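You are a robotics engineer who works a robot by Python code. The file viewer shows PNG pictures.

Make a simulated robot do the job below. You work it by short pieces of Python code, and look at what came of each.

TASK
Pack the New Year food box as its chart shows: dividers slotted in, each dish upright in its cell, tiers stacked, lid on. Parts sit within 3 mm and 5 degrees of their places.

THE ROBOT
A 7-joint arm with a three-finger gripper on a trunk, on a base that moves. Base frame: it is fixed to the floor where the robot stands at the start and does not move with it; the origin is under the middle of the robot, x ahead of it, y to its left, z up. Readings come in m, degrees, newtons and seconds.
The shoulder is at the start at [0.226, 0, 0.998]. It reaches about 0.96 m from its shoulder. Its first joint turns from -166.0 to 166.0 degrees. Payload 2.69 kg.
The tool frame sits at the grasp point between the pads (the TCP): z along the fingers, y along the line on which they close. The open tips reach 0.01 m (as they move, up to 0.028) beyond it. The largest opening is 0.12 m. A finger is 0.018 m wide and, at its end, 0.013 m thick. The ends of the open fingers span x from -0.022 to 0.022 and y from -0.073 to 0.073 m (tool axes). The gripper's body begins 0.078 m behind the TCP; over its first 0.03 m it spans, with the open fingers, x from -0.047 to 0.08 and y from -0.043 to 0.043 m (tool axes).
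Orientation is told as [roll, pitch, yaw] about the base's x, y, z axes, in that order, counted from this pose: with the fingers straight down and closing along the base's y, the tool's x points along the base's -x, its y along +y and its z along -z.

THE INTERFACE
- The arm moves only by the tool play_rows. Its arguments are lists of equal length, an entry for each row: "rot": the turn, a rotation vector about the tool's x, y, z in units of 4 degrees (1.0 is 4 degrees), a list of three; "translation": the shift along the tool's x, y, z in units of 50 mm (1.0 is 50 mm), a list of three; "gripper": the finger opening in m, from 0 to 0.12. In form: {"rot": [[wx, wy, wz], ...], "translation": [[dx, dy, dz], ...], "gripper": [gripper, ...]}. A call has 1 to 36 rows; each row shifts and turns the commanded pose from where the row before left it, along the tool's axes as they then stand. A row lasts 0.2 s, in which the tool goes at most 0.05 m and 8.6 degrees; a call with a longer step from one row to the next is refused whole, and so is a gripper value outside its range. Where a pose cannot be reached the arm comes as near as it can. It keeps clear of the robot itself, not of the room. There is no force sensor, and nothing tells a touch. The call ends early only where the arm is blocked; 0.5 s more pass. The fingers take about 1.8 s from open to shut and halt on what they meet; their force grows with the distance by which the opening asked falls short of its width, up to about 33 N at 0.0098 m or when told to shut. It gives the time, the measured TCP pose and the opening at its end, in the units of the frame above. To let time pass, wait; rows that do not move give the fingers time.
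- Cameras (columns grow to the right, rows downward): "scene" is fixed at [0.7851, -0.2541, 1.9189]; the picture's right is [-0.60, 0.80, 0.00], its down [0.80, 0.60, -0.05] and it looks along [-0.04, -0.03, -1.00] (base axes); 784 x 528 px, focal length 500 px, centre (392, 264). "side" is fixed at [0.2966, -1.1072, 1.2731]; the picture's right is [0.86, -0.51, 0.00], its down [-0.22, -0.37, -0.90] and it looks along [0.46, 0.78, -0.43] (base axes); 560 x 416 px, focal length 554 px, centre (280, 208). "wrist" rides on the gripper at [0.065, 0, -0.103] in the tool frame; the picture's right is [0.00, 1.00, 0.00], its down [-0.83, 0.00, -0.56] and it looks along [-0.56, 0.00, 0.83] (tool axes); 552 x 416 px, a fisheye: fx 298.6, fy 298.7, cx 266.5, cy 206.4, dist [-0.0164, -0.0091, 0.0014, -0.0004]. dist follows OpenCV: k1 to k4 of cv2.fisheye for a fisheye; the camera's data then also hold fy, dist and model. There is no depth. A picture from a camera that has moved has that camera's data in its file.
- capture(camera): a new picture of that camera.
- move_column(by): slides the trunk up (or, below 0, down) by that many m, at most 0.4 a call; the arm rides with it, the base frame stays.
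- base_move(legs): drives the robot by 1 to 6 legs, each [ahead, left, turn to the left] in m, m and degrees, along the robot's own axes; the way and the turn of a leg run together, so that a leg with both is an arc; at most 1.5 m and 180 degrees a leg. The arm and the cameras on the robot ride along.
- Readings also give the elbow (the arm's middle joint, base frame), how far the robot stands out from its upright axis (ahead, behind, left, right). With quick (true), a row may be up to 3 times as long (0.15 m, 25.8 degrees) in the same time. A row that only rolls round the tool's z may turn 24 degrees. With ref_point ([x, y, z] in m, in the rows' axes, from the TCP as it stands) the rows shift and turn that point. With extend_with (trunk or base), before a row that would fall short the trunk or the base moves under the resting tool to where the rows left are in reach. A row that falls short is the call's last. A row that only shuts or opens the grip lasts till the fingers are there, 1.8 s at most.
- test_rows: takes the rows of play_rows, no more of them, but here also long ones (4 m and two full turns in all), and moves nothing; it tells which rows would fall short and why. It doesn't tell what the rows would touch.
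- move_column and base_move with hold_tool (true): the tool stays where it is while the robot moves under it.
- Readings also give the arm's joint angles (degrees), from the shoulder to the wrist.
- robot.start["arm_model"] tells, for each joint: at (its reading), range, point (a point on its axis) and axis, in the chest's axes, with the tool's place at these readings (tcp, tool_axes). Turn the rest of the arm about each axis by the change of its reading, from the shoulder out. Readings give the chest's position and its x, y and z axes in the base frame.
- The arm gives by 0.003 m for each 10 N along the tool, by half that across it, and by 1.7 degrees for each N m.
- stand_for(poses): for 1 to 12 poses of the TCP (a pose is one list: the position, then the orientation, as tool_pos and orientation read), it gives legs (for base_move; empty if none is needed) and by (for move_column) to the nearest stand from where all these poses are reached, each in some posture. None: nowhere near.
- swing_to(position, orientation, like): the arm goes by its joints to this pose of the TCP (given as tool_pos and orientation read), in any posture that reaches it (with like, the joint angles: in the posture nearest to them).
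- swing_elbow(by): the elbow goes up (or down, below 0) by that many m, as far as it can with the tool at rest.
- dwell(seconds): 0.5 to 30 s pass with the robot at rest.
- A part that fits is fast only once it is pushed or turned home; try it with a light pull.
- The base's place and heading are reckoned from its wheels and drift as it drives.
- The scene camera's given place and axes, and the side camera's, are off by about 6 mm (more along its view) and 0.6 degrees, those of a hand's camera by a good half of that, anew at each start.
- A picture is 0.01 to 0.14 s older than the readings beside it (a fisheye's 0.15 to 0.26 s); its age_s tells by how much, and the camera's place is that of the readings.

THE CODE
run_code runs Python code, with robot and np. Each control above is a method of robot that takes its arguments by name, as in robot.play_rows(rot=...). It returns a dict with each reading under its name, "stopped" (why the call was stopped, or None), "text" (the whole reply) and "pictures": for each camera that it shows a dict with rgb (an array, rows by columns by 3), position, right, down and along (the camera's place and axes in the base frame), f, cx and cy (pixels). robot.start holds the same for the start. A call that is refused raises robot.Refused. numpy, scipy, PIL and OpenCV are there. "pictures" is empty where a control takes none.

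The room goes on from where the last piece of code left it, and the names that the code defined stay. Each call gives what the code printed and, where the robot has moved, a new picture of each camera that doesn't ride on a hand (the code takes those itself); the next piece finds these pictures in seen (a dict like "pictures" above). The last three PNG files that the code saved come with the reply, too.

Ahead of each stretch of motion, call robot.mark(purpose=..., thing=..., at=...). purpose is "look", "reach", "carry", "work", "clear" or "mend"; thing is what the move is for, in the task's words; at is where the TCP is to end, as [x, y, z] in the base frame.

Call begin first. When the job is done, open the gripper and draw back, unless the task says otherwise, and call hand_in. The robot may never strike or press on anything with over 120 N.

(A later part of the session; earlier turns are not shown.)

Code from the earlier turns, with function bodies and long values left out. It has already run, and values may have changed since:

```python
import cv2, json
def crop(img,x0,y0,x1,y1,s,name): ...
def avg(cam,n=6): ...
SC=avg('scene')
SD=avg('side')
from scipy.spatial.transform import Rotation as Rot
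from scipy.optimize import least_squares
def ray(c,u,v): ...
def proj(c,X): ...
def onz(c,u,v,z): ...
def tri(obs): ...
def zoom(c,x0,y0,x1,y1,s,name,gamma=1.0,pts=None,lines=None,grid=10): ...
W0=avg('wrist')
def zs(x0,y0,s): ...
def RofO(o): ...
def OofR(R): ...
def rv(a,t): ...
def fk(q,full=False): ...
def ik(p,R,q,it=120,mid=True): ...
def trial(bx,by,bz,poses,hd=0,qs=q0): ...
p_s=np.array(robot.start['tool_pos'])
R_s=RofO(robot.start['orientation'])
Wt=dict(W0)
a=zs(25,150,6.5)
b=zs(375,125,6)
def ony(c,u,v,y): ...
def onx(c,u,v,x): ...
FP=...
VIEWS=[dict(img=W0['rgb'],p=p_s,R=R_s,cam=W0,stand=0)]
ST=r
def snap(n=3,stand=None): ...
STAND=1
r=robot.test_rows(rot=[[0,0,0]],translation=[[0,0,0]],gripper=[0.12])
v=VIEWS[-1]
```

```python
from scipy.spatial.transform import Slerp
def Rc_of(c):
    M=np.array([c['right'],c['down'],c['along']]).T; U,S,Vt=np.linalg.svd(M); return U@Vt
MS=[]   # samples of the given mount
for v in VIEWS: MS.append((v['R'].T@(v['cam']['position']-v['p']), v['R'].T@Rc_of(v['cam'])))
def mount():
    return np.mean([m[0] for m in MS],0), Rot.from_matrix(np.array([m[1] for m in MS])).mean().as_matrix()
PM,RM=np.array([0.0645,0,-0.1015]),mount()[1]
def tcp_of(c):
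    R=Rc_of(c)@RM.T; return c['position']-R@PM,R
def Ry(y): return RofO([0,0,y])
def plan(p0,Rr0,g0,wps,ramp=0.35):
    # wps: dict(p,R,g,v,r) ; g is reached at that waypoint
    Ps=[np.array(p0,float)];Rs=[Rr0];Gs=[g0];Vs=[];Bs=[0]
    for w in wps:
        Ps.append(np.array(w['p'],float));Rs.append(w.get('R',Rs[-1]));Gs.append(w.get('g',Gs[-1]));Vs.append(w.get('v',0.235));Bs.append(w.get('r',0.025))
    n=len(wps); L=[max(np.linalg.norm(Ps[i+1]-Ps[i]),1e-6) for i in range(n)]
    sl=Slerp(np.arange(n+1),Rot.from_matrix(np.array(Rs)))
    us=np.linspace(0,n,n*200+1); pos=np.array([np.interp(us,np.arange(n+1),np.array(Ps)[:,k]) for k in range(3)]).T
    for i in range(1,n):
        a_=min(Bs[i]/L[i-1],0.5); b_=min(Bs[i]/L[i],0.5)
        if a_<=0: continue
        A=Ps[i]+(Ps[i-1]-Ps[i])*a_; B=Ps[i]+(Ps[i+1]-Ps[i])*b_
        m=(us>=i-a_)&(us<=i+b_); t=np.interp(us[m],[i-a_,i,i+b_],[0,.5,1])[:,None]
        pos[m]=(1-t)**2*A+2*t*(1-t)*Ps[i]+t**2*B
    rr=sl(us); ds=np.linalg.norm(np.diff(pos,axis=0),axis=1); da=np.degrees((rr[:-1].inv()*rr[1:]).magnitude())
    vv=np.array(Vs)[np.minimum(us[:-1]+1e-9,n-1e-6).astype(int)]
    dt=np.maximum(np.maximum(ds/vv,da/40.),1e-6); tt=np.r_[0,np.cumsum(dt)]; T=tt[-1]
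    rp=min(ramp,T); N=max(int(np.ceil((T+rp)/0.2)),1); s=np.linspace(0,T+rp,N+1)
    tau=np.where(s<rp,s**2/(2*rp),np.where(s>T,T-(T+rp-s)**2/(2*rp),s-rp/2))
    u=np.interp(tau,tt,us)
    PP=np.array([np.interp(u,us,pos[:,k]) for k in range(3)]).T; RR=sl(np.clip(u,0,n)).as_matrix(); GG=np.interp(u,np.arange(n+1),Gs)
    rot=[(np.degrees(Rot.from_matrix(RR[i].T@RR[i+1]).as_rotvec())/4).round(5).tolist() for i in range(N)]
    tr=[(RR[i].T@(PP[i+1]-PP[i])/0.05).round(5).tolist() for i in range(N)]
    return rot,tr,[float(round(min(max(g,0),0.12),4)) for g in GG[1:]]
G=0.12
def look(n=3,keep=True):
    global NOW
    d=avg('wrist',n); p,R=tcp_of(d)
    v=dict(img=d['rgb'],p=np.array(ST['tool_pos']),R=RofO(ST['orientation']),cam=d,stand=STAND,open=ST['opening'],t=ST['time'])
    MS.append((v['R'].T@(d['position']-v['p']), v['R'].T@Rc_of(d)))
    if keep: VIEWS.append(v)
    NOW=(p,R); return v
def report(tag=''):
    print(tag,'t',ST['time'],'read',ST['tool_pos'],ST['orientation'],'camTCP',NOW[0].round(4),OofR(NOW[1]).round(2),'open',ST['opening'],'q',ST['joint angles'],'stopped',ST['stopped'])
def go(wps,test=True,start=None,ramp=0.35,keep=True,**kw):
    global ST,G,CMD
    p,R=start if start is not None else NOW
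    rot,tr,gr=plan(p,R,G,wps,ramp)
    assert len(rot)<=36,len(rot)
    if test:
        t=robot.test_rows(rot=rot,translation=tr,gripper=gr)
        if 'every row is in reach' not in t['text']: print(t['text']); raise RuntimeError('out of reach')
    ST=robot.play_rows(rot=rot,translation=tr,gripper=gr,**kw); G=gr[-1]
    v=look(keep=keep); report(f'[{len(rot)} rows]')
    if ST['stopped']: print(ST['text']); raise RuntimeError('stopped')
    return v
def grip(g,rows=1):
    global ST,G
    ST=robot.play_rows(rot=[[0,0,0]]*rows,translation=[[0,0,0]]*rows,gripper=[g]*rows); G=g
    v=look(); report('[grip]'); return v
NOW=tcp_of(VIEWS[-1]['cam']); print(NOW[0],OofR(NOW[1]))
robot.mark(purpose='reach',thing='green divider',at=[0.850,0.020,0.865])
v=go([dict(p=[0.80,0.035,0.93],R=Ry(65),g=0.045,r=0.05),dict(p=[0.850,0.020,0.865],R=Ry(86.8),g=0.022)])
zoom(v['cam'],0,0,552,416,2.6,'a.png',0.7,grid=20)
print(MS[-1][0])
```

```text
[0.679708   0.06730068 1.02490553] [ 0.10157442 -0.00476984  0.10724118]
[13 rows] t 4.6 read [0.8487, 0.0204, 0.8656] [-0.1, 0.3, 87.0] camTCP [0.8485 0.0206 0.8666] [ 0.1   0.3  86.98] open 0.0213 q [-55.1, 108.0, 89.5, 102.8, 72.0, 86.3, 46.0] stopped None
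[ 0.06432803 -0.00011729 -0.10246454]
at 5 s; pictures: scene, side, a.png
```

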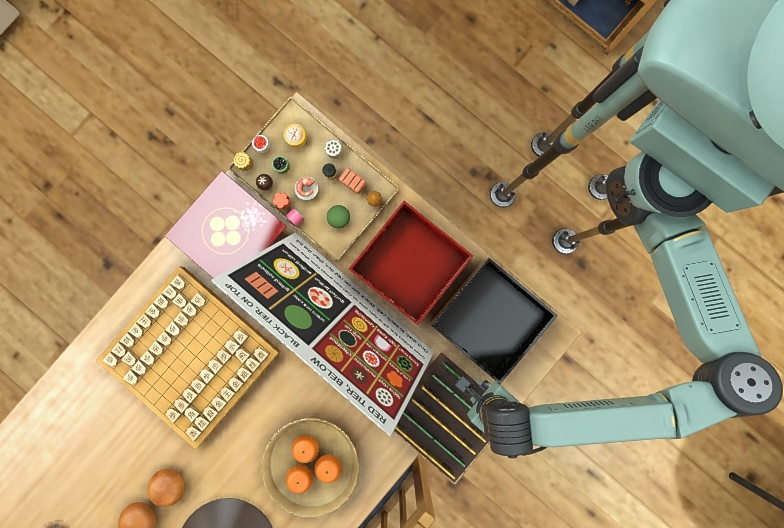

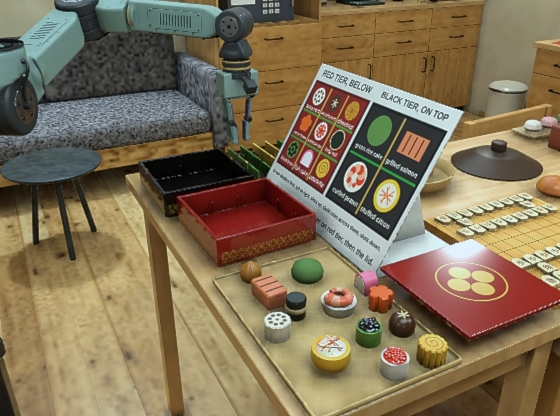

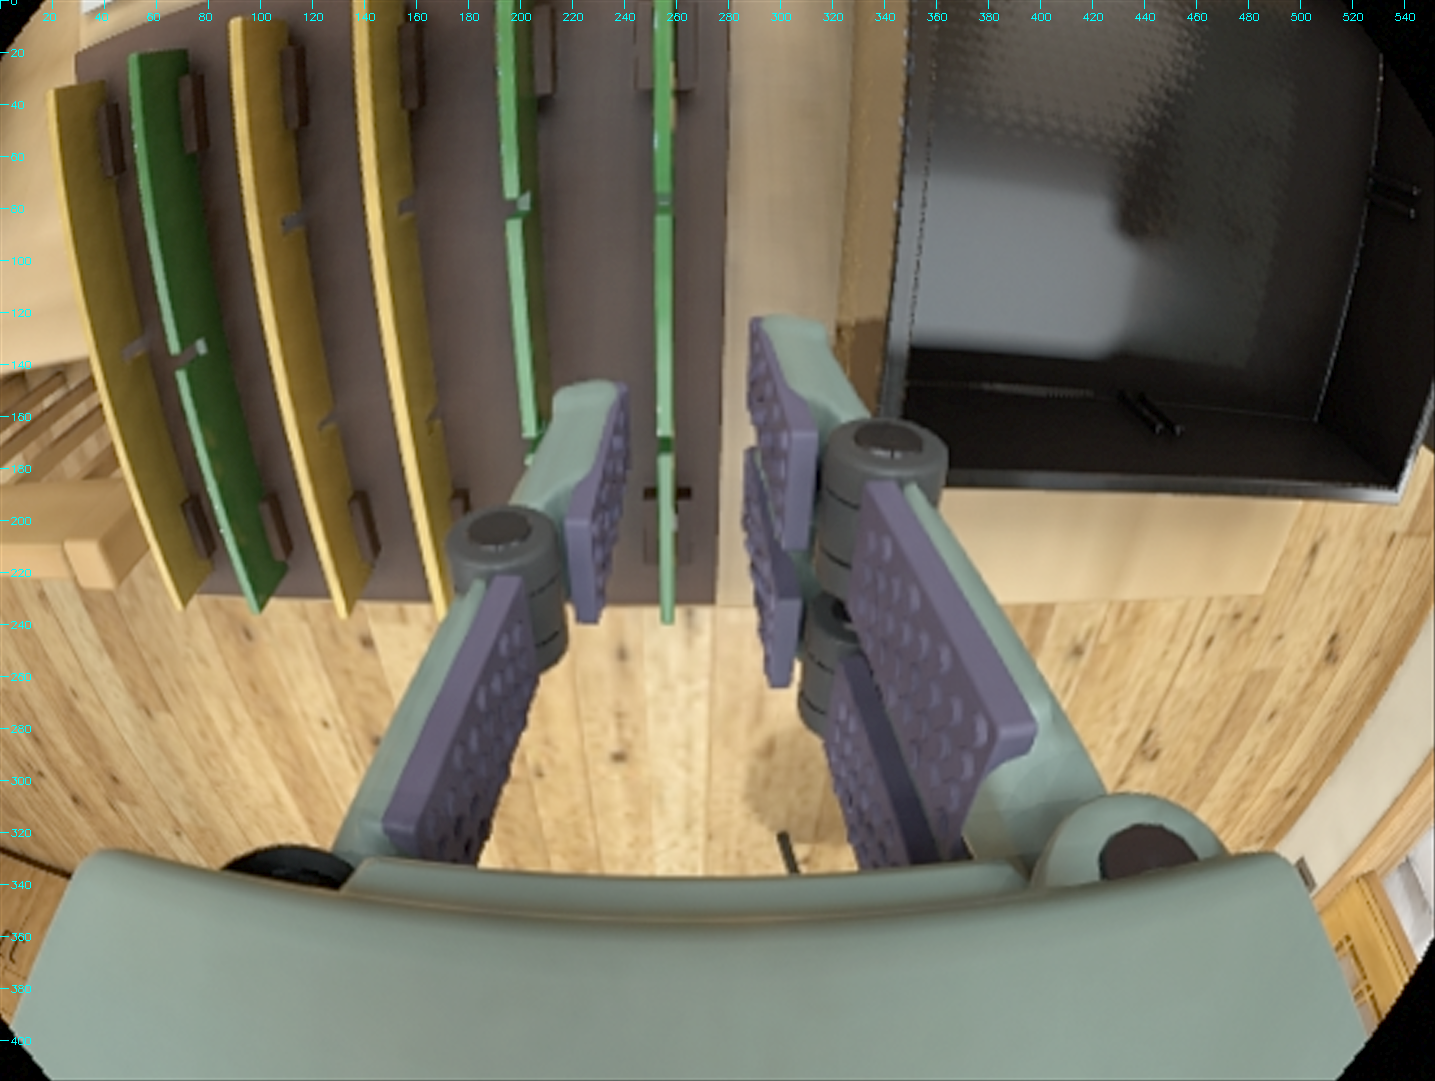

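```python
v=VIEWS[2]
zoom(v['cam'],10,0,220,250,5.5,'a.png',0.7)
zoom(v['cam'],170,60,380,290,6,'b.png',0.7)
zoom(v['cam'],330,0,552,240,5.5,'c.png',0.45)
```

```text
at 5 s; pictures: a.png, b.png, c.png
```

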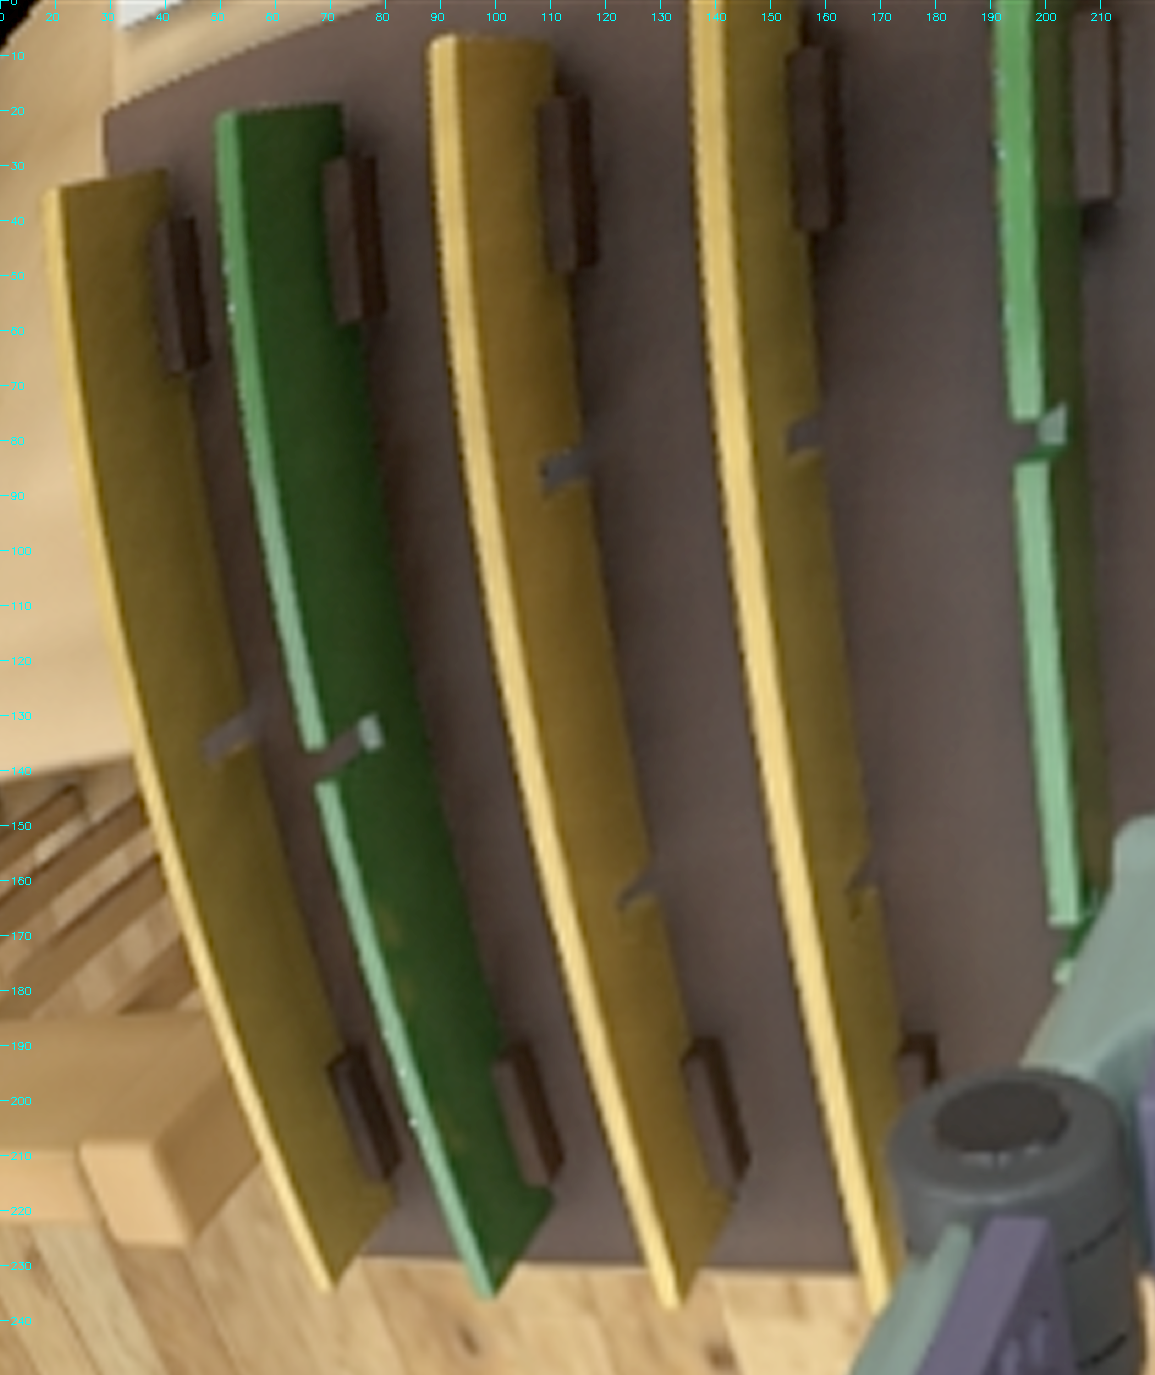

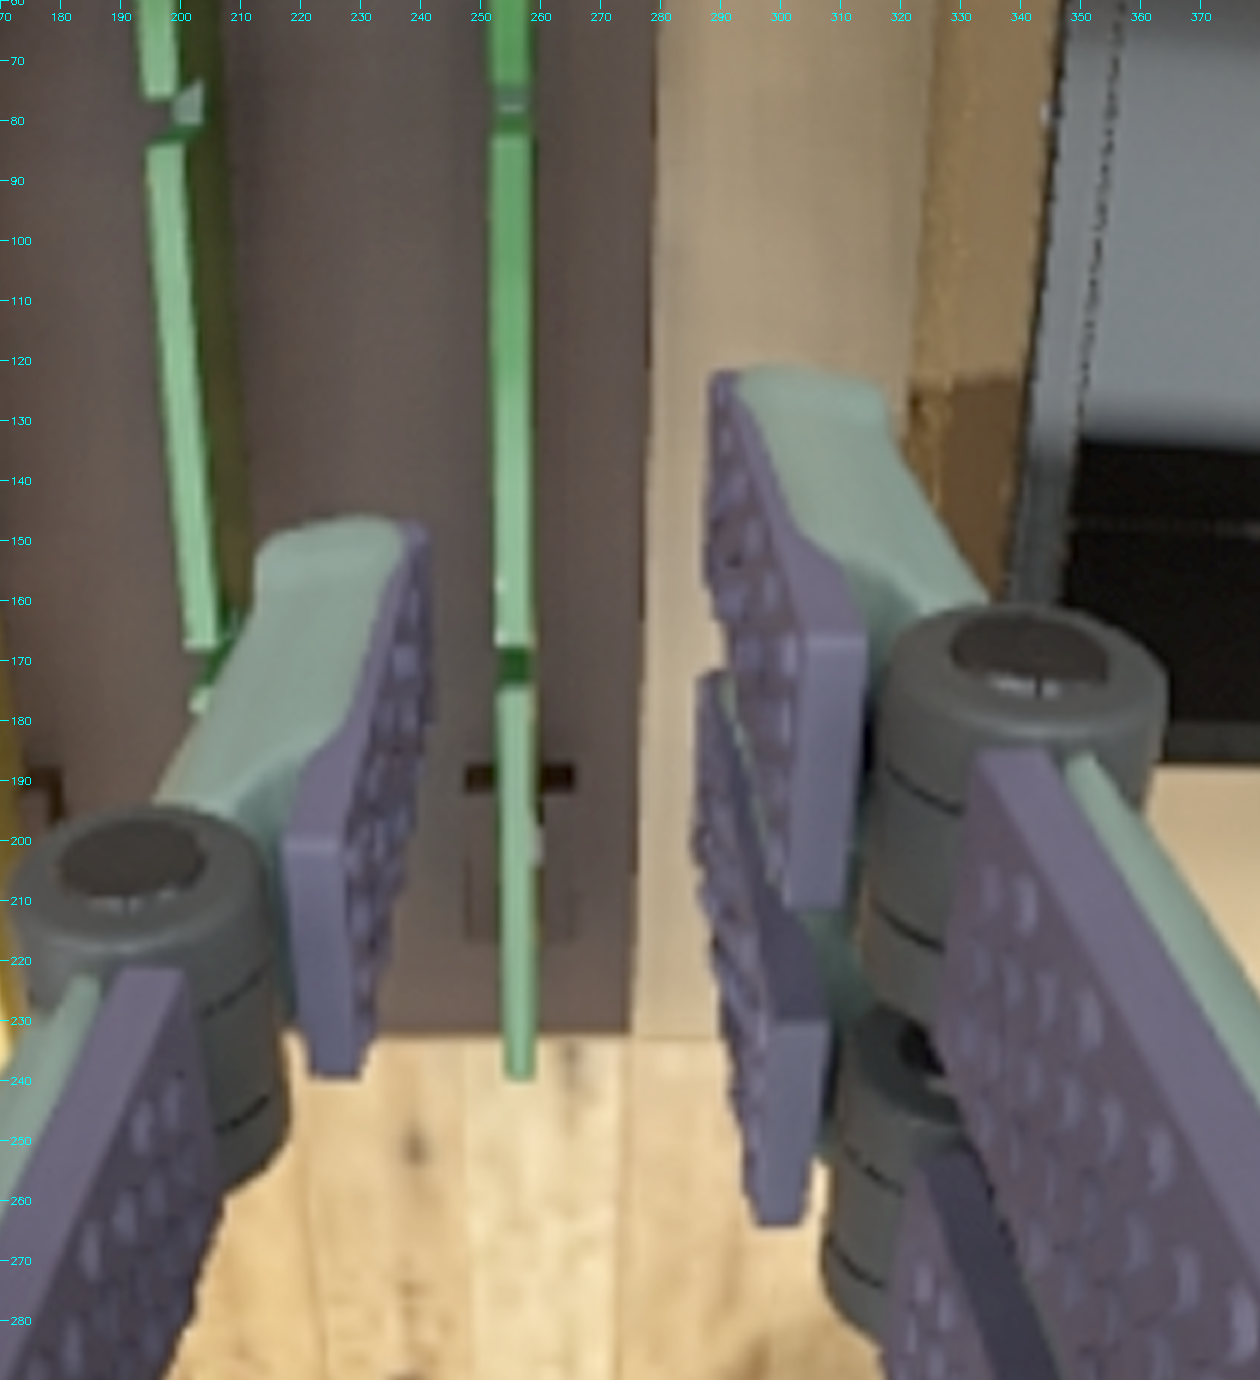

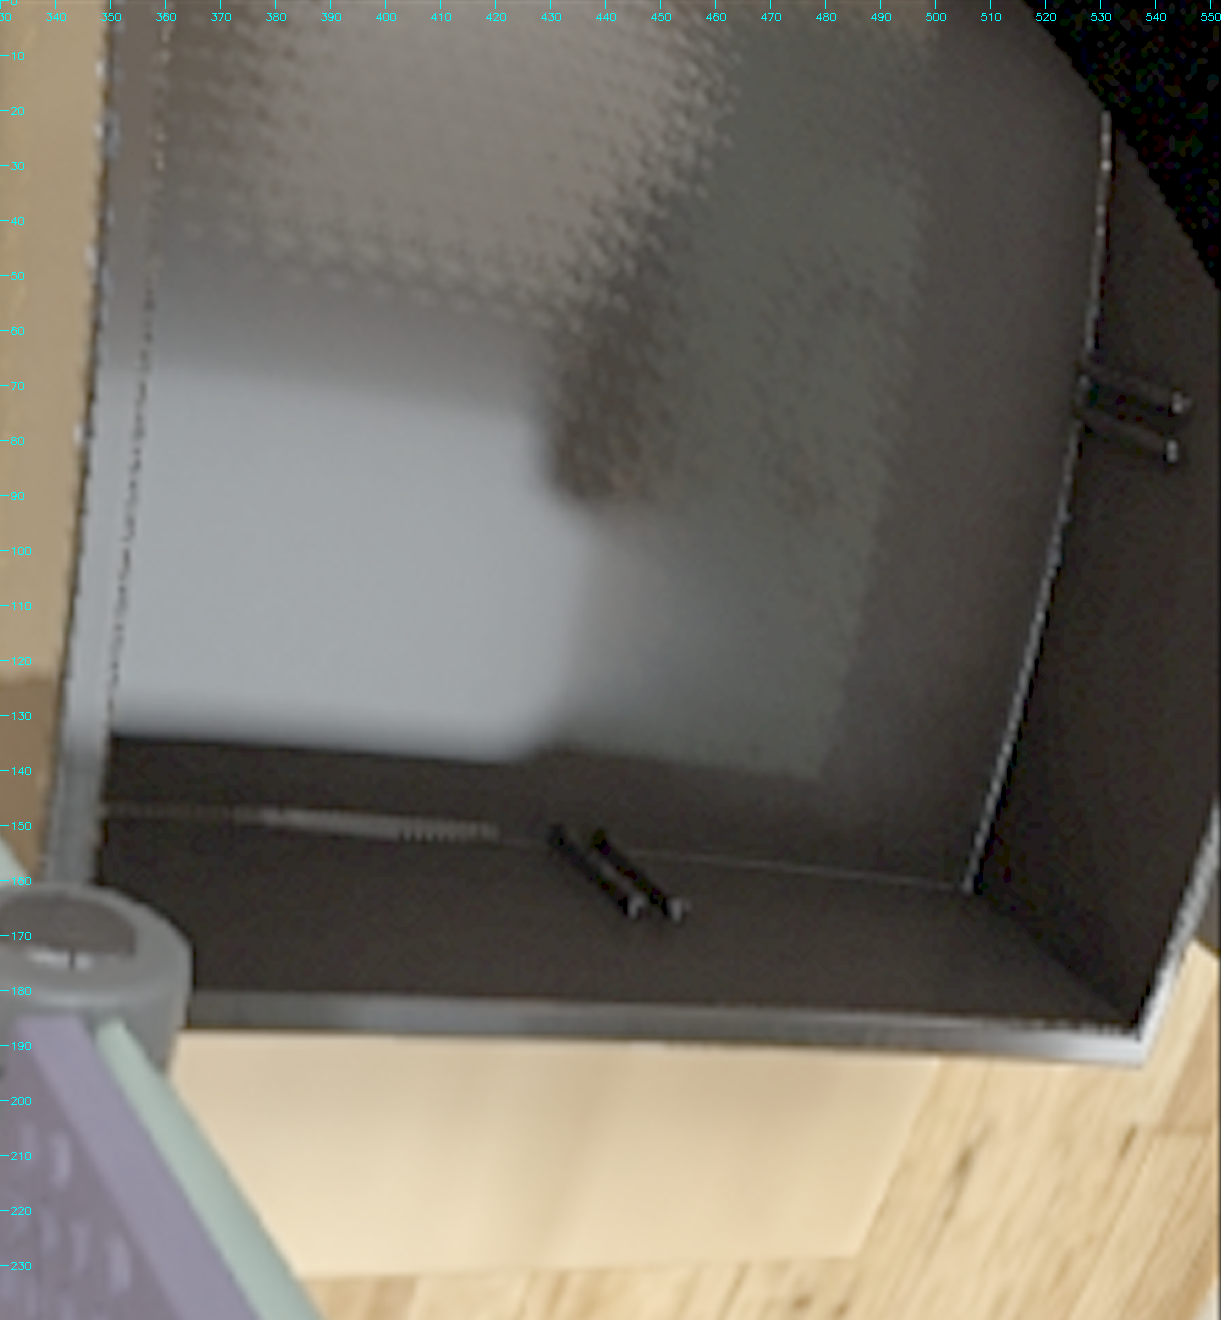

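```python
def Rz(d): return rv([0,0,1],np.radians(d))
def rvec(d): return Rot.from_rotvec(np.radians(d)).as_matrix()
PAR=dict(wt=[0,0,0.],wr=[0,0,0.],sct=[0,0,0.],scr=[0,0,0.],sdt=[0,0,0.],sdr=[0,0,0.],st0=[0,0,0.],
 red=[0.712,-0.26,-1.7],blk=[0.703,-0.04,-3.2],S=[0.194],zt=[0.825],zf=[0.777],tw=[0.006],ztab=[0.767],
 rack=[0.85,0.02,-3.2],pitch=[0.035],L=[0.181],zd=[0.799],zdb=[0.772],slot=[0.030],tc=[0.6,0.142],doff=[0.]*6,dlat=[0.]*6,
 tipz=[0.010,0.028],rootz=[0.047],rib=[0.004,0.0015,0.022],fw=[0.009])
PAR={k:np.array(v,float) for k,v in PAR.items()}
PRI=dict(wt=([0,0,0],0.003),wr=([0,0,0],0.35),sct=([0,0,0],0.006),scr=([0,0,0],0.6),sdt=([0,0,0],0.006),sdr=([0,0,0],0.6),st0=([0,0,0],np.array([.003,.003,.3])),
 doff=([0]*6,0.0003),dlat=([0]*6,0.0003),tipz=([0.010,0.028],np.array([.0007,.0015])),tw=([0.006],0.001),fw=([0.009],0.0004),rib=([0.004,0.0015,0.022],0.003))
def mk(c,p,R):
    d=dict(c); d['position']=p; d['right'],d['down'],d['along']=R.T; return d
def camT(Q=None):   # true wrist camera in the tool frame
    Q=Q or PAR; return mk(W0,PM+Q['wt'],rvec(Q['wr'])@RM)
def vpose(v,Q=None):
    Q=Q or PAR; p,R=tcp_of(v['cam']); k='st%d'%v['stand']
    if k in Q:
        Z=Rz(Q[k][2]); c0=np.array([0.7,-0.15,0]); p=Z@(p-c0)+c0+[Q[k][0],Q[k][1],0]; R=Z@R
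    return p,R
def camW(v,Q=None):
    Q=Q or PAR; p,R=vpose(v,Q); return mk(v['cam'],p+R@(PM+Q['wt']),R@rvec(Q['wr'])@RM)
def camF(n,Q=None,img=None):
    Q=Q or PAR; c={'sc':SC,'sd':SD}[n]; d=mk(c,c['position']+Q[n+'t'],rvec(Q[n+'r'])@Rc_of(c))
    if img is not None: d['rgb']=img
    return d
def getcam(k,Q): return camT(Q) if k=='T' else camF(k,Q) if isinstance(k,str) else camW(VIEWS[k],Q)
def loc(fr,x,y,z): return Rz(fr[2])@np.array([x,y,0.])+[fr[0],fr[1],z]
CS={'A':(-1,-1),'B':(-1,1),'C':(1,1),'D':(1,-1)}
def tcor(t,c,lev='top'):
    sx,sy=CS[c]
    def f(Q):
        h=Q['S'][0]/2-(0 if lev=='top' else Q['tw'][0]); return loc(Q[t],sx*h,sy*h,Q['zf'][0] if lev=='floor' else Q['zt'][0])
    return f
def dpt(i,s,bot=False):
    def f(Q):
        y={'L':Q['L'][0]/2,'R':-Q['L'][0]/2,'sL':Q['slot'][0],'sR':-Q['slot'][0],'c':0}[s]
        return loc(Q['rack'],i*Q['pitch'][0]+Q['dlat'][i]-(0.002 if bot else 0),y+Q['doff'][i],Q['zdb'][0] if bot else Q['zd'][0])
    return f
OBS=[]
def add(k,z,items,sig=0.5):
    for f,u,v in items: OBS.append((k,f,np.array(z(u,v)),sig))
tcf=lambda Q:np.r_[Q['tc'],Q['ztab']]
add('sc',zs(340,190,4.5),[(tcor('red','A'),288,46),(tcor('red','B'),597,294),(tcor('red','C'),349,605),(tcor('red','D'),40,353),(tcor('blk','A'),668,303),(tcor('blk','B'),976,564),(tcor('blk','C'),718,872),(tcor('blk','D'),411,605),(tcf,1083,639),
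 (dpt(0,'L'),745,1020),(dpt(0,'R'),460,776),(dpt(1,'L'),700,1076),(dpt(1,'R'),413,832),(dpt(2,'L'),655,1133),(dpt(2,'R'),367,885),(dpt(3,'L'),609,1187),(dpt(4,'L'),562,1242),(dpt(5,'L'),516,1297)],0.6)
add('sd',zs(120,130,6.5),[(tcor('red','A'),625,712),(tcor('red','B'),365,432),(tcor('red','C'),945,308),(tcor('red','D'),1269,540),(tcor('blk','A'),283,413),(tcor('blk','B'),117,207),(tcor('blk','C'),640,115),(tcor('blk','D'),872,295),(tcf,30,293),
 (dpt(0,'L'),702,115),(dpt(0,'R'),903,268),(dpt(1,'L'),782,97),(dpt(2,'L'),863,83),(dpt(3,'L'),943,70),(dpt(4,'L'),1020,60),(tcor('red','C','floor'),943,457)],0.7)
add(0,zs(0,100,4.5),[(tcor('blk','A'),452,200),(tcor('blk','B'),1158,212),(tcor('blk','C'),1131,760),(tcor('blk','D'),588,722),(tcor('red','B'),385,262),(tcor('red','C'),535,752),(tcf,1450,97),
 (dpt(0,'L'),1302,806),(dpt(0,'R'),815,783),(dpt(1,'L'),1291,867),(dpt(2,'L'),1283,922),(dpt(3,'L'),1272,971),(dpt(4,'L'),1264,1014),(dpt(2,'R'),838,895),(dpt(3,'R'),849,945)],0.7)
add(1,zs(155,185,9),[(dpt(0,'R'),89,229),(dpt(0,'L'),1242,291),(dpt(0,'sR'),455,254),(dpt(0,'sL'),857,271),(dpt(1,'R'),114,400),(dpt(1,'L'),1216,463),(dpt(1,'sR'),468,426),(dpt(1,'sL'),849,447),
 (dpt(2,'R'),147,555),(dpt(2,'L'),1195,620),(dpt(3,'R'),172,698),(dpt(3,'L'),1174,761),(dpt(4,'R'),200,828),(dpt(4,'L'),1152,885),(dpt(4,'c'),670,865),(dpt(5,'R'),222,946),(dpt(5,'L'),1136,1003),
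 (dpt(0,'R',1),135,133),(dpt(0,'L',1),1230,188),(dpt(1,'R',1),155,307),(dpt(1,'L',1),1206,362)],0.4)
add(1,zs(0,0,2.6),[(tcor('blk','A'),219,113),(tcor('blk','B'),665,80),(tcor('blk','C'),643,505),(tcor('red','B'),174,162),(tcor('red','D'),22,515),(tcf,852,65)],0.8)
add(2,zs(10,0,5.5),[(dpt(5,'R'),53,190),(dpt(5,'L'),328,1291),(dpt(4,'R'),227,114),(dpt(4,'L'),488,1298),(dpt(4,'c'),320,766),(dpt(3,'R'),443,37),(dpt(3,'L'),670,1308),(dpt(1,'sR'),1029,441),
 (dpt(5,'R',1),165,169),(dpt(4,'R',1),342,103),(dpt(4,'L',1),554,1200),(dpt(3,'R',1),550,41),(dpt(3,'L',1),738,1192)],0.4)
add(2,zs(170,60,6),[(dpt(0,'L'),520,1080),(dpt(0,'sL'),514,667),(dpt(0,'sR'),511,110)],0.4)
def ribpt(t,wall,pos,side):
    def f(Q):
        h=Q['S'][0]/2-Q['tw'][0]-Q['rib'][1]; s=pos*Q['slot'][0]+side*Q['rib'][0]; z=Q['zf'][0]+Q['rib'][2]
        x,y={'L':(s,h),'R':(s,-h),'N':(-h,s),'F':(h,s)}[wall]; return loc(Q[t],x,y,z)
    return f
add(2,zs(330,0,5.5),[(tcor('blk','B'),1143,1066),(tcor('blk','B','floor'),970,887),(tcor('blk','B','in'),1137,1030),(tcf,858,1254),(ribpt('blk','L',0,1),633,905),(ribpt('blk','L',0,-1),677,908),(ribpt('blk','N',0,-1),1179,403),(ribpt('blk','N',0,1),1172,449)],0.6)
def fpt(xc,sx,y,oi,root): return lambda Q:np.array([xc+sx*Q['fw'][0],y,Q['tipz'][oi]-(Q['rootz'][0] if root else 0)])
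h=0.06
add('T',zs(25,150,6.5),[(fpt(0,1,-h,0,0),692,106),(fpt(0,-1,-h,0,0),746,325),(fpt(0,1,-h,0,1),362,515),(fpt(0,-1,-h,0,1),467,757)],1.5)
add('T',zs(375,125,6),[(fpt(.013,1,h,0,0),170,96),(fpt(.013,-1,h,0,0),127,312),(fpt(.013,1,h,0,1),522,432),(fpt(.013,-1,h,0,1),424,692),(fpt(-.013,1,h,0,0),105,400),(fpt(-.013,-1,h,0,0),57,586),(fpt(-.013,1,h,0,1),378,795),(fpt(-.013,-1,h,0,1),276,994)],1.5)
h=0.0107
add('T',zs(170,60,6),[(fpt(0,1,-h,1,0),427,524),(fpt(0,1,-h,1,1),337,843),(fpt(0,-1,-h,1,1),363,1078),(fpt(.013,1,h,1,0),710,371),(fpt(.013,1,h,1,1),806,640),(fpt(.013,-1,h,1,1),786,908),(fpt(-.013,1,h,1,0),699,674),(fpt(-.013,1,h,1,1),774,1022),(fpt(-.013,-1,h,1,1),757,1226)],1.2)
def solve(keys,OBS,EDG=(),pri=None,Q0=None,verbose=True):
    Q0=Q0 or PAR; pri=PRI if pri is None else pri
    sz=[len(Q0[k]) for k in keys]; ix=np.r_[0,np.cumsum(sz)]
    def un(x):
        Q=dict(Q0); Q.update({k:x[ix[i]:ix[i+1]] for i,k in enumerate(keys)}); return Q
    def res(x):
        Q=un(x); cams={}; r=[]
        for k,f,px,s in OBS:
            if k not in cams: cams[k]=getcam(k,Q)
            r.append((proj(cams[k],f(Q))-px)/s)
        for k,f,ts,px,nn,s in EDG:
            if k not in cams: cams[k]=getcam(k,Q)
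            A,B=f(Q); r.append(((proj(cams[k],A+ts[:,None]*(B-A))-px)*nn).sum(1)/s)
        for k in keys:
            if k in pri: r.append((Q[k]-pri[k][0])/pri[k][1])
        return np.concatenate(r)
    x0=np.concatenate([Q0[k] for k in keys])
    s=least_squares(res,x0,loss='soft_l1',x_scale='jac',diff_step=None)
    Q=un(s.x); sd=np.sqrt(np.diag(np.linalg.pinv(s.jac.T@s.jac)))
    if verbose:
        print('rms',np.sqrt(np.mean(s.fun**2)).round(2))
        for i,k in enumerate(keys): print(' ',k,Q[k].round(4),'+-',sd[ix[i]:ix[i+1]].round(4))
    return Q
np.set_printoptions(suppress=True,linewidth=160)
PAR=solve(list(PAR),OBS)
for k,f,px,s in OBS:
    e=proj(getcam(k,PAR),f(PAR))-px
    if np.abs(e).max()>2*s: print(k,px.round(1),e.round(1))
```

```text
rms 1.05
  wt [-0.0025 -0.0004 -0.0007] +- [0.0004 0.0004 0.0009]
  wr [-0.3143  0.0792 -0.1641] +- [0.076  0.0592 0.1284]
  sct [ 0.0022  0.0016 -0.0113] +- [0.0051 0.0053 0.0035]
  scr [-0.4052 -0.0607  0.2   ] +- [0.2739 0.2588 0.1758]
  sdt [ 0.0078  0.0053 -0.008 ] +- [0.0045 0.0046 0.0044]
  sdr [-0.0543  0.3545 -0.0529] +- [0.1826 0.2241 0.1926]
  st0 [0.002  0.0005 0.0997] +- [0.0007 0.0006 0.1196]
  red [ 0.7159 -0.2639 -1.6002] +- [0.0011 0.001  0.2408]
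  blk [ 0.7068 -0.0446 -2.9871] +- [0.0006 0.0005 0.1964]
  S [0.1928] +- [0.0006]
  zt [0.8181] +- [0.001]
  zf [0.7701] +- [0.0013]
  tw [0.0061] +- [0.0005]
  ztab [0.7581] +- [0.0014]
  rack [ 0.8545  0.0172 -2.99  ] +- [0.0004 0.0003 0.1553]
  pitch [0.0347] +- [0.0001]
  L [0.1809] +- [0.0005]
  zd [0.7908] +- [0.001]
  zdb [0.766] +- [0.001]
  slot [0.031] +- [0.0002]
  tc [0.6032 0.14  ] +- [0.0009 0.0009]
  doff [-0.0001 -0.0001 -0.     -0.0001  0.      0.0002] +- [0.0002 0.0002 0.0003 0.0002 0.0002 0.0003]
  dlat [-0.      0.     -0.      0.0001  0.     -0.    ] +- [0.0003 0.0002 0.0003 0.0002 0.0002 0.0003]
  tipz [0.01   0.0276] +- [0.0006 0.0007]
  rootz [0.0462] +- [0.0006]
  rib [0.0039 0.0008 0.0227] +- [0.0003 0.0007 0.0011]
  fw [0.0086] +- [0.0002]
0 [130.7 260.4] [-1.5 -0. ]
2 [110.7 218.2] [0.2 1.4]
2 [144.2 216.7] [-0.7  3.4]
T [226.2 200.5] [ 7.2 -0.1]
T [230.5 239.7] [5.6 0.5]
T [304.3 166.7] [-4.3 -1.2]
T [301.  211.3] [-4.3 -0.1]
T [299.  230.3] [-3.9  0.9]
T [296.2 264.3] [-4.   1.1]
at 5 s; pictures: none, as the robot has not moved
```

```python
PAR['toe']=np.array([0.0013,0.0013]); PAR['dth']=np.array([0.004]); PRI['dth']=([0.004],0.001)
PAR['hop']=np.array([0.0107]); PRI['hop']=([0.0107],0.0004)
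OBS=[o for o in OBS if o[0]!='T']
def fpt(xc,sx,sy,oi,root): return lambda Q:np.array([xc+sx*Q['fw'][0],sy*((0.06,Q['hop'][0])[oi]+(Q['toe'][oi] if root else 0)),Q['tipz'][oi]-(Q['rootz'][0] if root else 0)])
h=1
add('T',zs(25,150,6.5),[(fpt(0,1,-h,0,0),692,106),(fpt(0,-1,-h,0,0),746,325),(fpt(0,1,-h,0,1),362,515),(fpt(0,-1,-h,0,1),467,757)],1.2)
add('T',zs(375,125,6),[(fpt(.013,1,h,0,0),170,96),(fpt(.013,-1,h,0,0),127,312),(fpt(.013,1,h,0,1),522,432),(fpt(.013,-1,h,0,1),424,692),(fpt(-.013,1,h,0,0),105,400),(fpt(-.013,-1,h,0,0),57,586),(fpt(-.013,1,h,0,1),378,795),(fpt(-.013,-1,h,0,1),276,994)],1.2)
add('T',zs(170,60,6),[(fpt(0,1,-h,1,0),427,524),(fpt(0,1,-h,1,1),337,843),(fpt(0,-1,-h,1,1),363,1078),(fpt(.013,1,h,1,0),710,371),(fpt(.013,1,h,1,1),806,640),(fpt(.013,-1,h,1,1),786,908),(fpt(-.013,1,h,1,0),699,674),(fpt(-.013,1,h,1,1),774,1022),(fpt(-.013,-1,h,1,1),757,1226)],1.0)
from scipy.ndimage import map_coordinates, gaussian_filter
def imgof(k): return {'sc':SC,'sd':SD}[k]['rgb'] if isinstance(k,str) else VIEWS[k]['img']
def handmask(k):
    # projected hull of the fingers and body, for view k
    m=np.zeros((416,552),np.uint8); o=VIEWS[k].get('open',0.12); c=camT(); h=o/2; tz=tipz(o)
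    for xc,sy in((0,-1),(.013,1),(-.013,1)):
        for (y0,y1,z0,z1,w),(Y0,Y1,Z0,Z1,W) in [((h-.001,h+.015,tz+.001,tz,.0105),(h,h+.016,tz-.04,tz-.04,.0105)),((h,h+.025,tz-.037,tz-.062,.012),)*2,((h+.003,h+.024,tz-.05,tz-.06,.011),(0.016,0.042,-.078,-.078,.011))]:
            pts=[[xc+s*w,sy*y,z] for s in(-1,1) for y in(y0,y1) for z in(z0,z1)]+[[xc+s*W,sy*y,z] for s in(-1,1) for y in(Y0,Y1) for z in(Z0,Z1)]
            cv2.fillConvexPoly(m,cv2.convexHull(proj(c,np.array(pts)).astype(np.int32)),1)
    m[322:]=1; yy,xx=np.mgrid[:416,:552]; m[np.hypot(xx-266.5,yy-206.4)>315]=1
    return cv2.dilate(m,np.ones((5,5),np.uint8))
def tipz(o): # tip reach beyond the TCP against opening (arc of the links)
    Lk=0.057; y0=0.0208; return 0.028-(Lk-np.sqrt(Lk**2-(o/2-y0)**2))*1.15
def edges(k,fs,Q=None,w=2.5,n=24,sig=0.7,thr=5,mask=None,t0=0.05,t1=0.95):
    Q=Q or PAR; c=getcam(k,Q); im=gaussian_filter(imgof(k).astype(float),(0.6,0.6,0)); im=255*(im/255)**0.7; H_,W_=im.shape[:2]
    if mask is None: mask=np.zeros((H_,W_),np.uint8) if isinstance(k,str) else handmask(k)
    out=[]
    for f in fs:
        A,B=f(Q); ts=np.linspace(t0,t1,n); p=proj(c,A+ts[:,None]*(B-A)); p2=proj(c,A+(ts[:,None]+1e-3)*(B-A)); d=p2-p; d/=np.linalg.norm(d,axis=1)[:,None]; nn=np.c_[-d[:,1],d[:,0]]
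        T_,X_,N_=[],[],[]; s=np.arange(-w-.5,w+.51,0.25)
        for t,q,nv,dv in zip(ts,p,nn,d):
            if not(4<q[0]<W_-5 and 4<q[1]<H_-5) or mask[int(q[1]),int(q[0])]: continue
            pr=np.mean([[map_coordinates(im[...,ch],[q[1]+s*nv[1]+a_*dv[1],q[0]+s*nv[0]+a_*dv[0]],order=1) for ch in range(3)] for a_ in(-1.5,0,1.5)],0)
            g=np.linalg.norm(pr[:,4:]-pr[:,:-4],axis=0); i=g.argmax()
            if g[i]<thr or i==0 or i==len(g)-1: continue
            lo,hi=max(i-3,0),min(i+4,len(g)); ww=np.maximum(g[lo:hi]-0.7*g[i],0); e=(s[2:-2][lo:hi]*ww).sum()/ww.sum()
            T_.append(t);X_.append(q+e*nv);N_.append(nv)
        if T_: out.append((k,f,np.array(T_),np.array(X_),np.array(N_),sig))
    return out
def seg(f,g): return lambda Q:(f(Q),g(Q))
SIDES={'N':'AB','L':'BC','F':'CD','R':'DA'}
def rim(t,lev,sides='NLFR'): return [seg(tcor(t,SIDES[s][0],lev),tcor(t,SIDES[s][1],lev)) for s in sides]
def dedge(i,s):
    def f(Q):
        x=i*Q['pitch'][0]+Q['dlat'][i]+s*Q['dth'][0]/2; return loc(Q['rack'],x,-Q['L'][0]/2,Q['zd'][0]),loc(Q['rack'],x,Q['L'][0]/2,Q['zd'][0])
    return f
def overlay(k,fs,name,box=(0,0,552,416),s=2.6,Q=None,gamma=0.7,pts=None,E=None):
    Q=Q or PAR; c=getcam(k,Q); ls=[]
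    for f in fs:
        A,B=f(Q) if callable(f) else f; ls.append(proj(c,A+np.linspace(0,1,25)[:,None]*(B-A)))
    pp=None
    if pts is not None: pp=proj(c,np.array(pts))
    if E: pp=np.concatenate([e[3] for e in E if e[0]==k])
    zoom(imgof(k),*box,s,name,gamma,lines=ls,pts=pp,grid=20)
print([round(tipz(o),4) for o in(0,0.021,0.04,0.06,0.12)])
PAR=solve(list(PAR),OBS,verbose=False)
DE=[dedge(i,s) for i in range(6) for s in(-1,1)]
EDG=edges(2,DE,w=1.5,n=14)+edges(2,rim('blk','top','LF')+rim('blk','in','L'),w=2)+edges(1,rim('blk','top','NLR')+rim('red','top','NF'),w=1.5,n=14)+edges(0,rim('blk','top','LF'),w=1.5,n=14)+edges('sc',rim('red','top')+rim('blk','top','NLF'),w=1.5,n=10,sig=0.8)
PAR=solve(list(PAR),OBS,EDG)
overlay(2,DE+rim('blk','top')+rim('blk','in')+rim('blk','floor'),'a.png')
overlay(1,DE+rim('blk','top')+rim('blk','in')+rim('red','top')+rim('red','in'),'b.png',(0,0,330,310),4)
```

```text
[np.float64(0.0235), np.float64(0.0269), np.float64(0.028), np.float64(0.0271), np.float64(0.01)]
rms 0.63
  wt [-0.0013  0.0003 -0.0016] +- [0.0003 0.0002 0.0008]
  wr [-0.2556 -0.0386  0.1012] +- [0.0504 0.0516 0.0886]
  sct [-0.001  -0.0015 -0.0099] +- [0.0046 0.0049 0.0026]
  scr [-0.295  -0.1465 -0.0119] +- [0.2529 0.2359 0.1296]
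  sdt [ 0.0029  0.0019 -0.0063] +- [0.0035 0.0036 0.004 ]
  sdr [-0.03    0.347  -0.1987] +- [0.175  0.2131 0.1499]
  st0 [0.0016 0.0013 0.1168] +- [0.0005 0.0004 0.0988]
  red [ 0.7149 -0.265  -1.8148] +- [0.0007 0.0008 0.1977]
  blk [ 0.706  -0.0447 -3.2305] +- [0.0003 0.0003 0.1282]
  S [0.1938] +- [0.0003]
  zt [0.8185] +- [0.0008]
  zf [0.7699] +- [0.0012]
  tw [0.0057] +- [0.0002]
  ztab [0.7584] +- [0.0013]
  rack [ 0.8542  0.0164 -3.2696] +- [0.0003 0.0003 0.1082]
  pitch [0.0348] +- [0.0001]
  L [0.1813] +- [0.0004]
  zd [0.7917] +- [0.0009]
  zdb [0.7666] +- [0.0009]
  slot [0.0311] +- [0.0002]
  tc [0.6029 0.1407] +- [0.0008 0.0008]
  doff [-0.0001 -0.0002 -0.     -0.      0.0001  0.0003] +- [0.0002 0.0002 0.0003 0.0002 0.0002 0.0003]
  dlat [-0.  0. -0.  0.  0. -0.] +- [0.0002 0.0002 0.0002 0.0002 0.0002 0.0002]
  tipz [0.01   0.0278] +- [0.0006 0.0007]
  rootz [0.0457] +- [0.0004]
  rib [0.0039 0.0016 0.0233] +- [0.0003 0.0005 0.001 ]
  fw [0.0089] +- [0.0001]
  toe [0.0022 0.002 ] +- [0.0004 0.0003]
  dth [0.0037] +- [0.0001]
  hop [0.0108] +- [0.0003]
at 5 s; pictures: a.png, b.png
```

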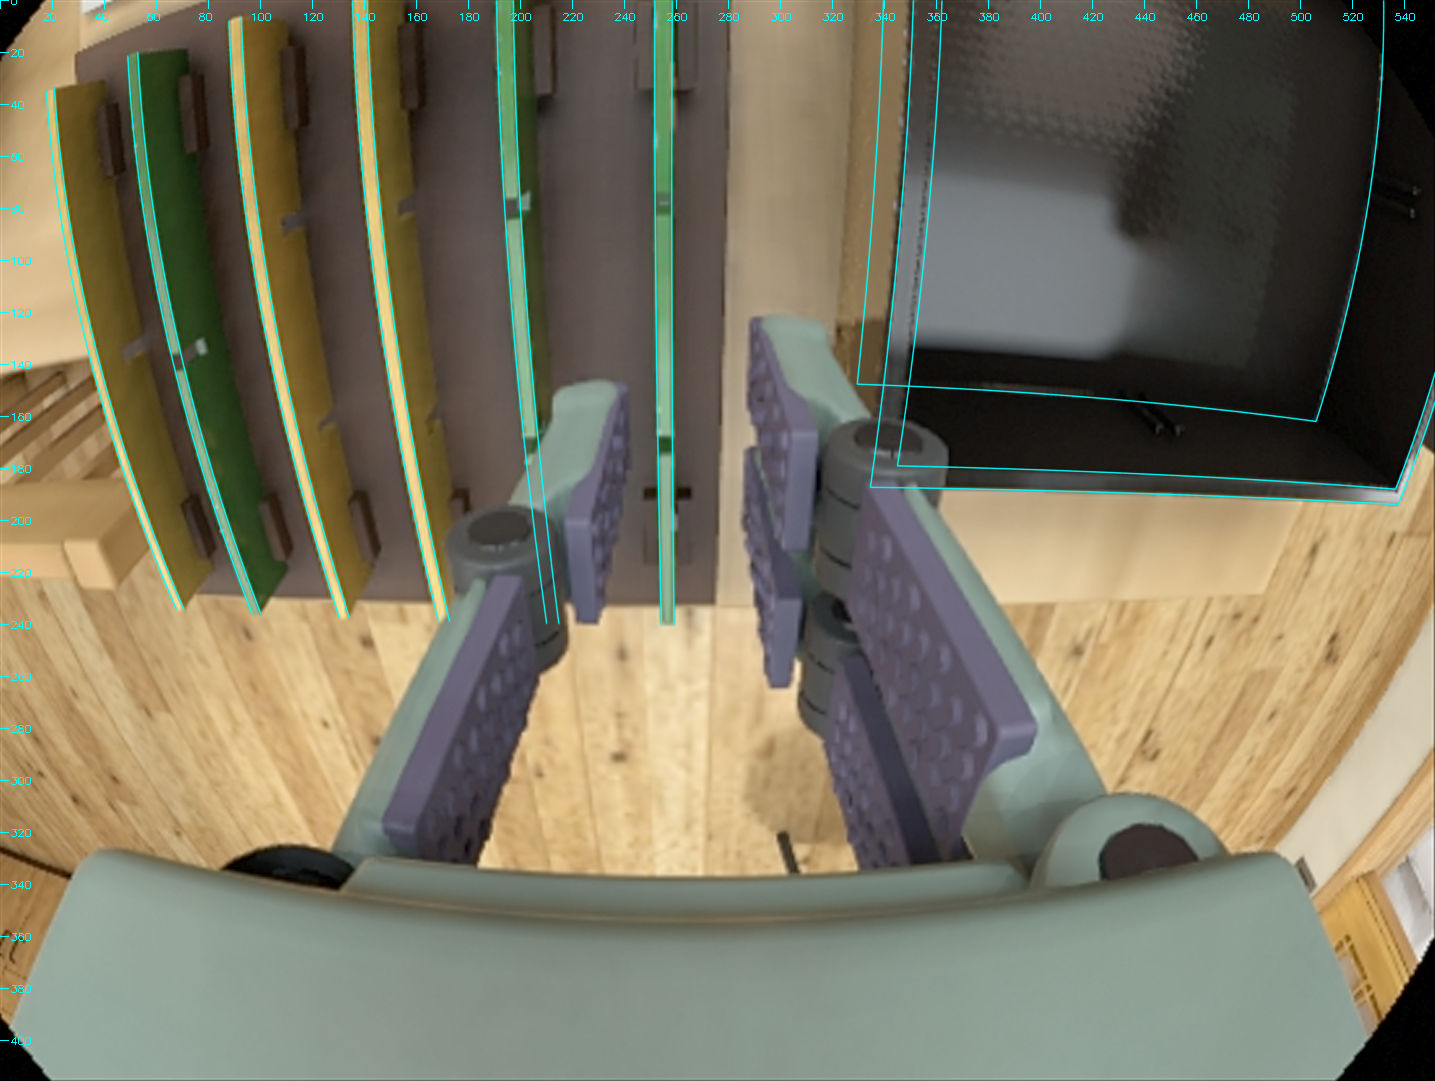

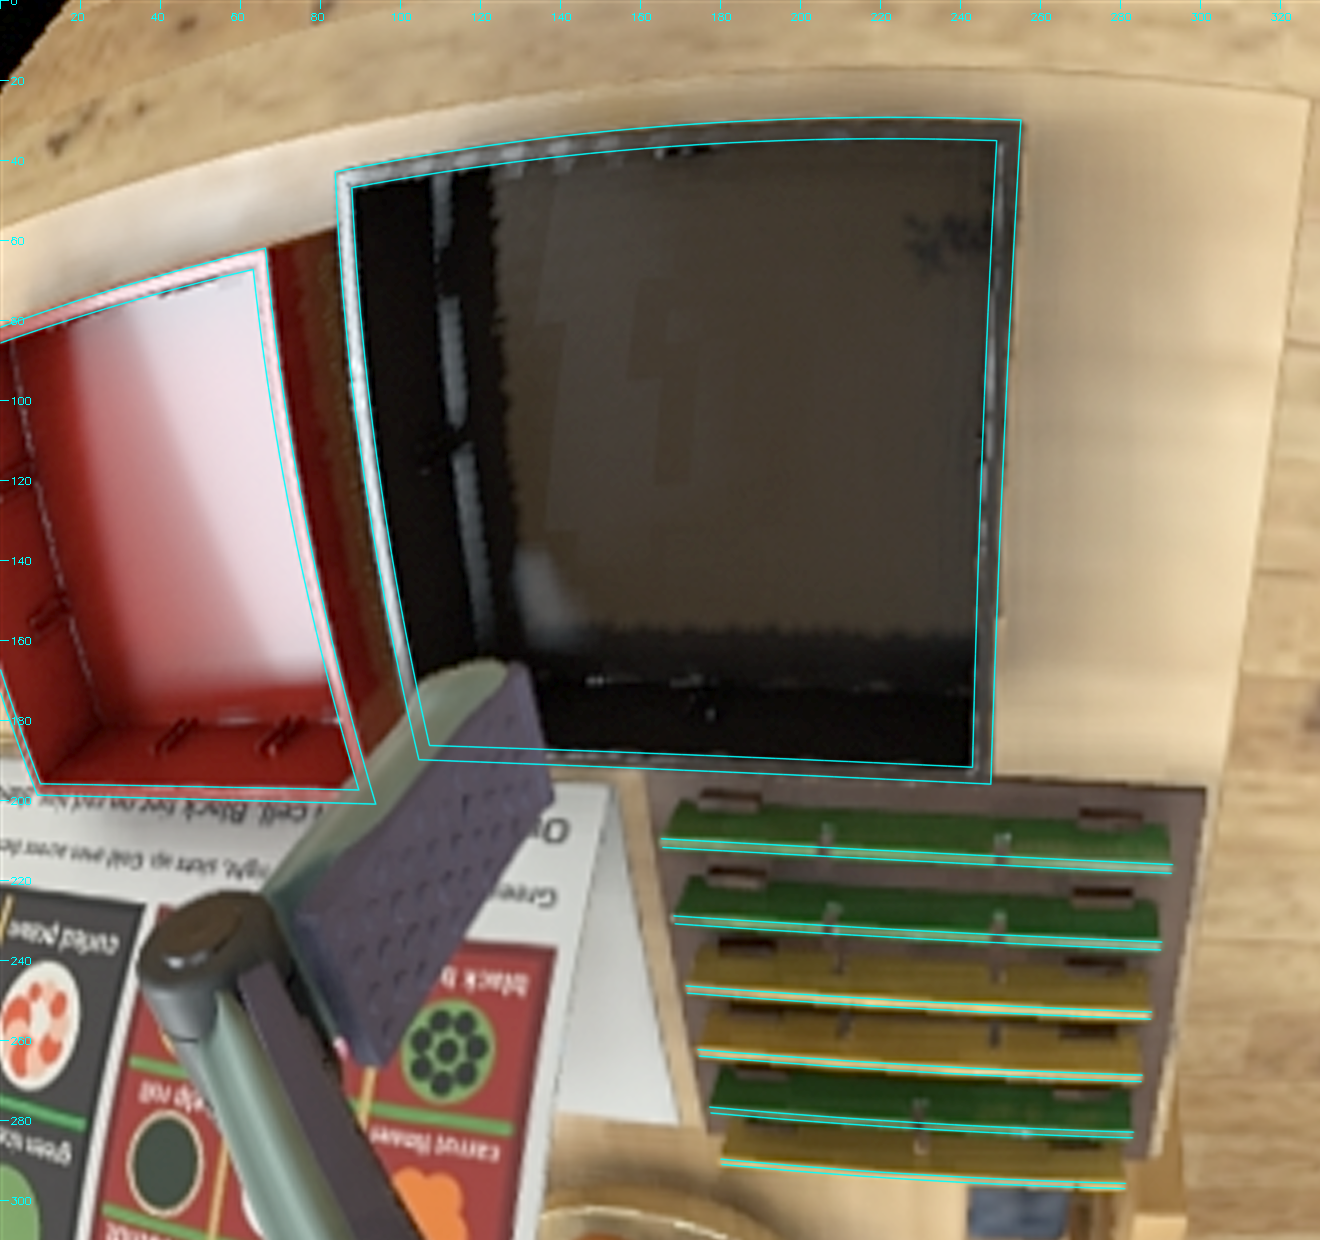

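```python
def dcen(i,off=0): return loc(PAR['rack'],i*PAR['pitch'][0],off,PAR['zd'][0])
c0=dcen(0); yw=PAR['rack'][2]+90
tgt=np.r_[c0[:2],0.803]
robot.mark(purpose='reach',thing='green divider',at=tgt.tolist())
v=go([dict(p=tgt+[0,0,0.035],R=Ry(yw),v=0.12,r=0.01),dict(p=tgt,v=0.08)])
print(tgt,yw,MS[-1][0])
k=len(VIEWS)-1
overlay(k,DE+rim('blk','top')+rim('blk','in')+rim('blk','floor'),'a.png')
```

```text
[6 rows] t 6.1 read [0.8545, 0.0159, 0.8012] [0.0, -0.4, 86.8] camTCP [0.8548 0.0159 0.8017] [ 0.02 -0.47 86.8 ] open 0.0213 q [-53.0, 103.8, 95.6, 103.5, 78.1, 81.7, 44.3] stopped None
[0.85418309 0.01641956 0.803     ] 86.73035043302986 [ 0.06457236 -0.00034471 -0.10195328]
at 6 s; pictures: scene, side, a.png
```

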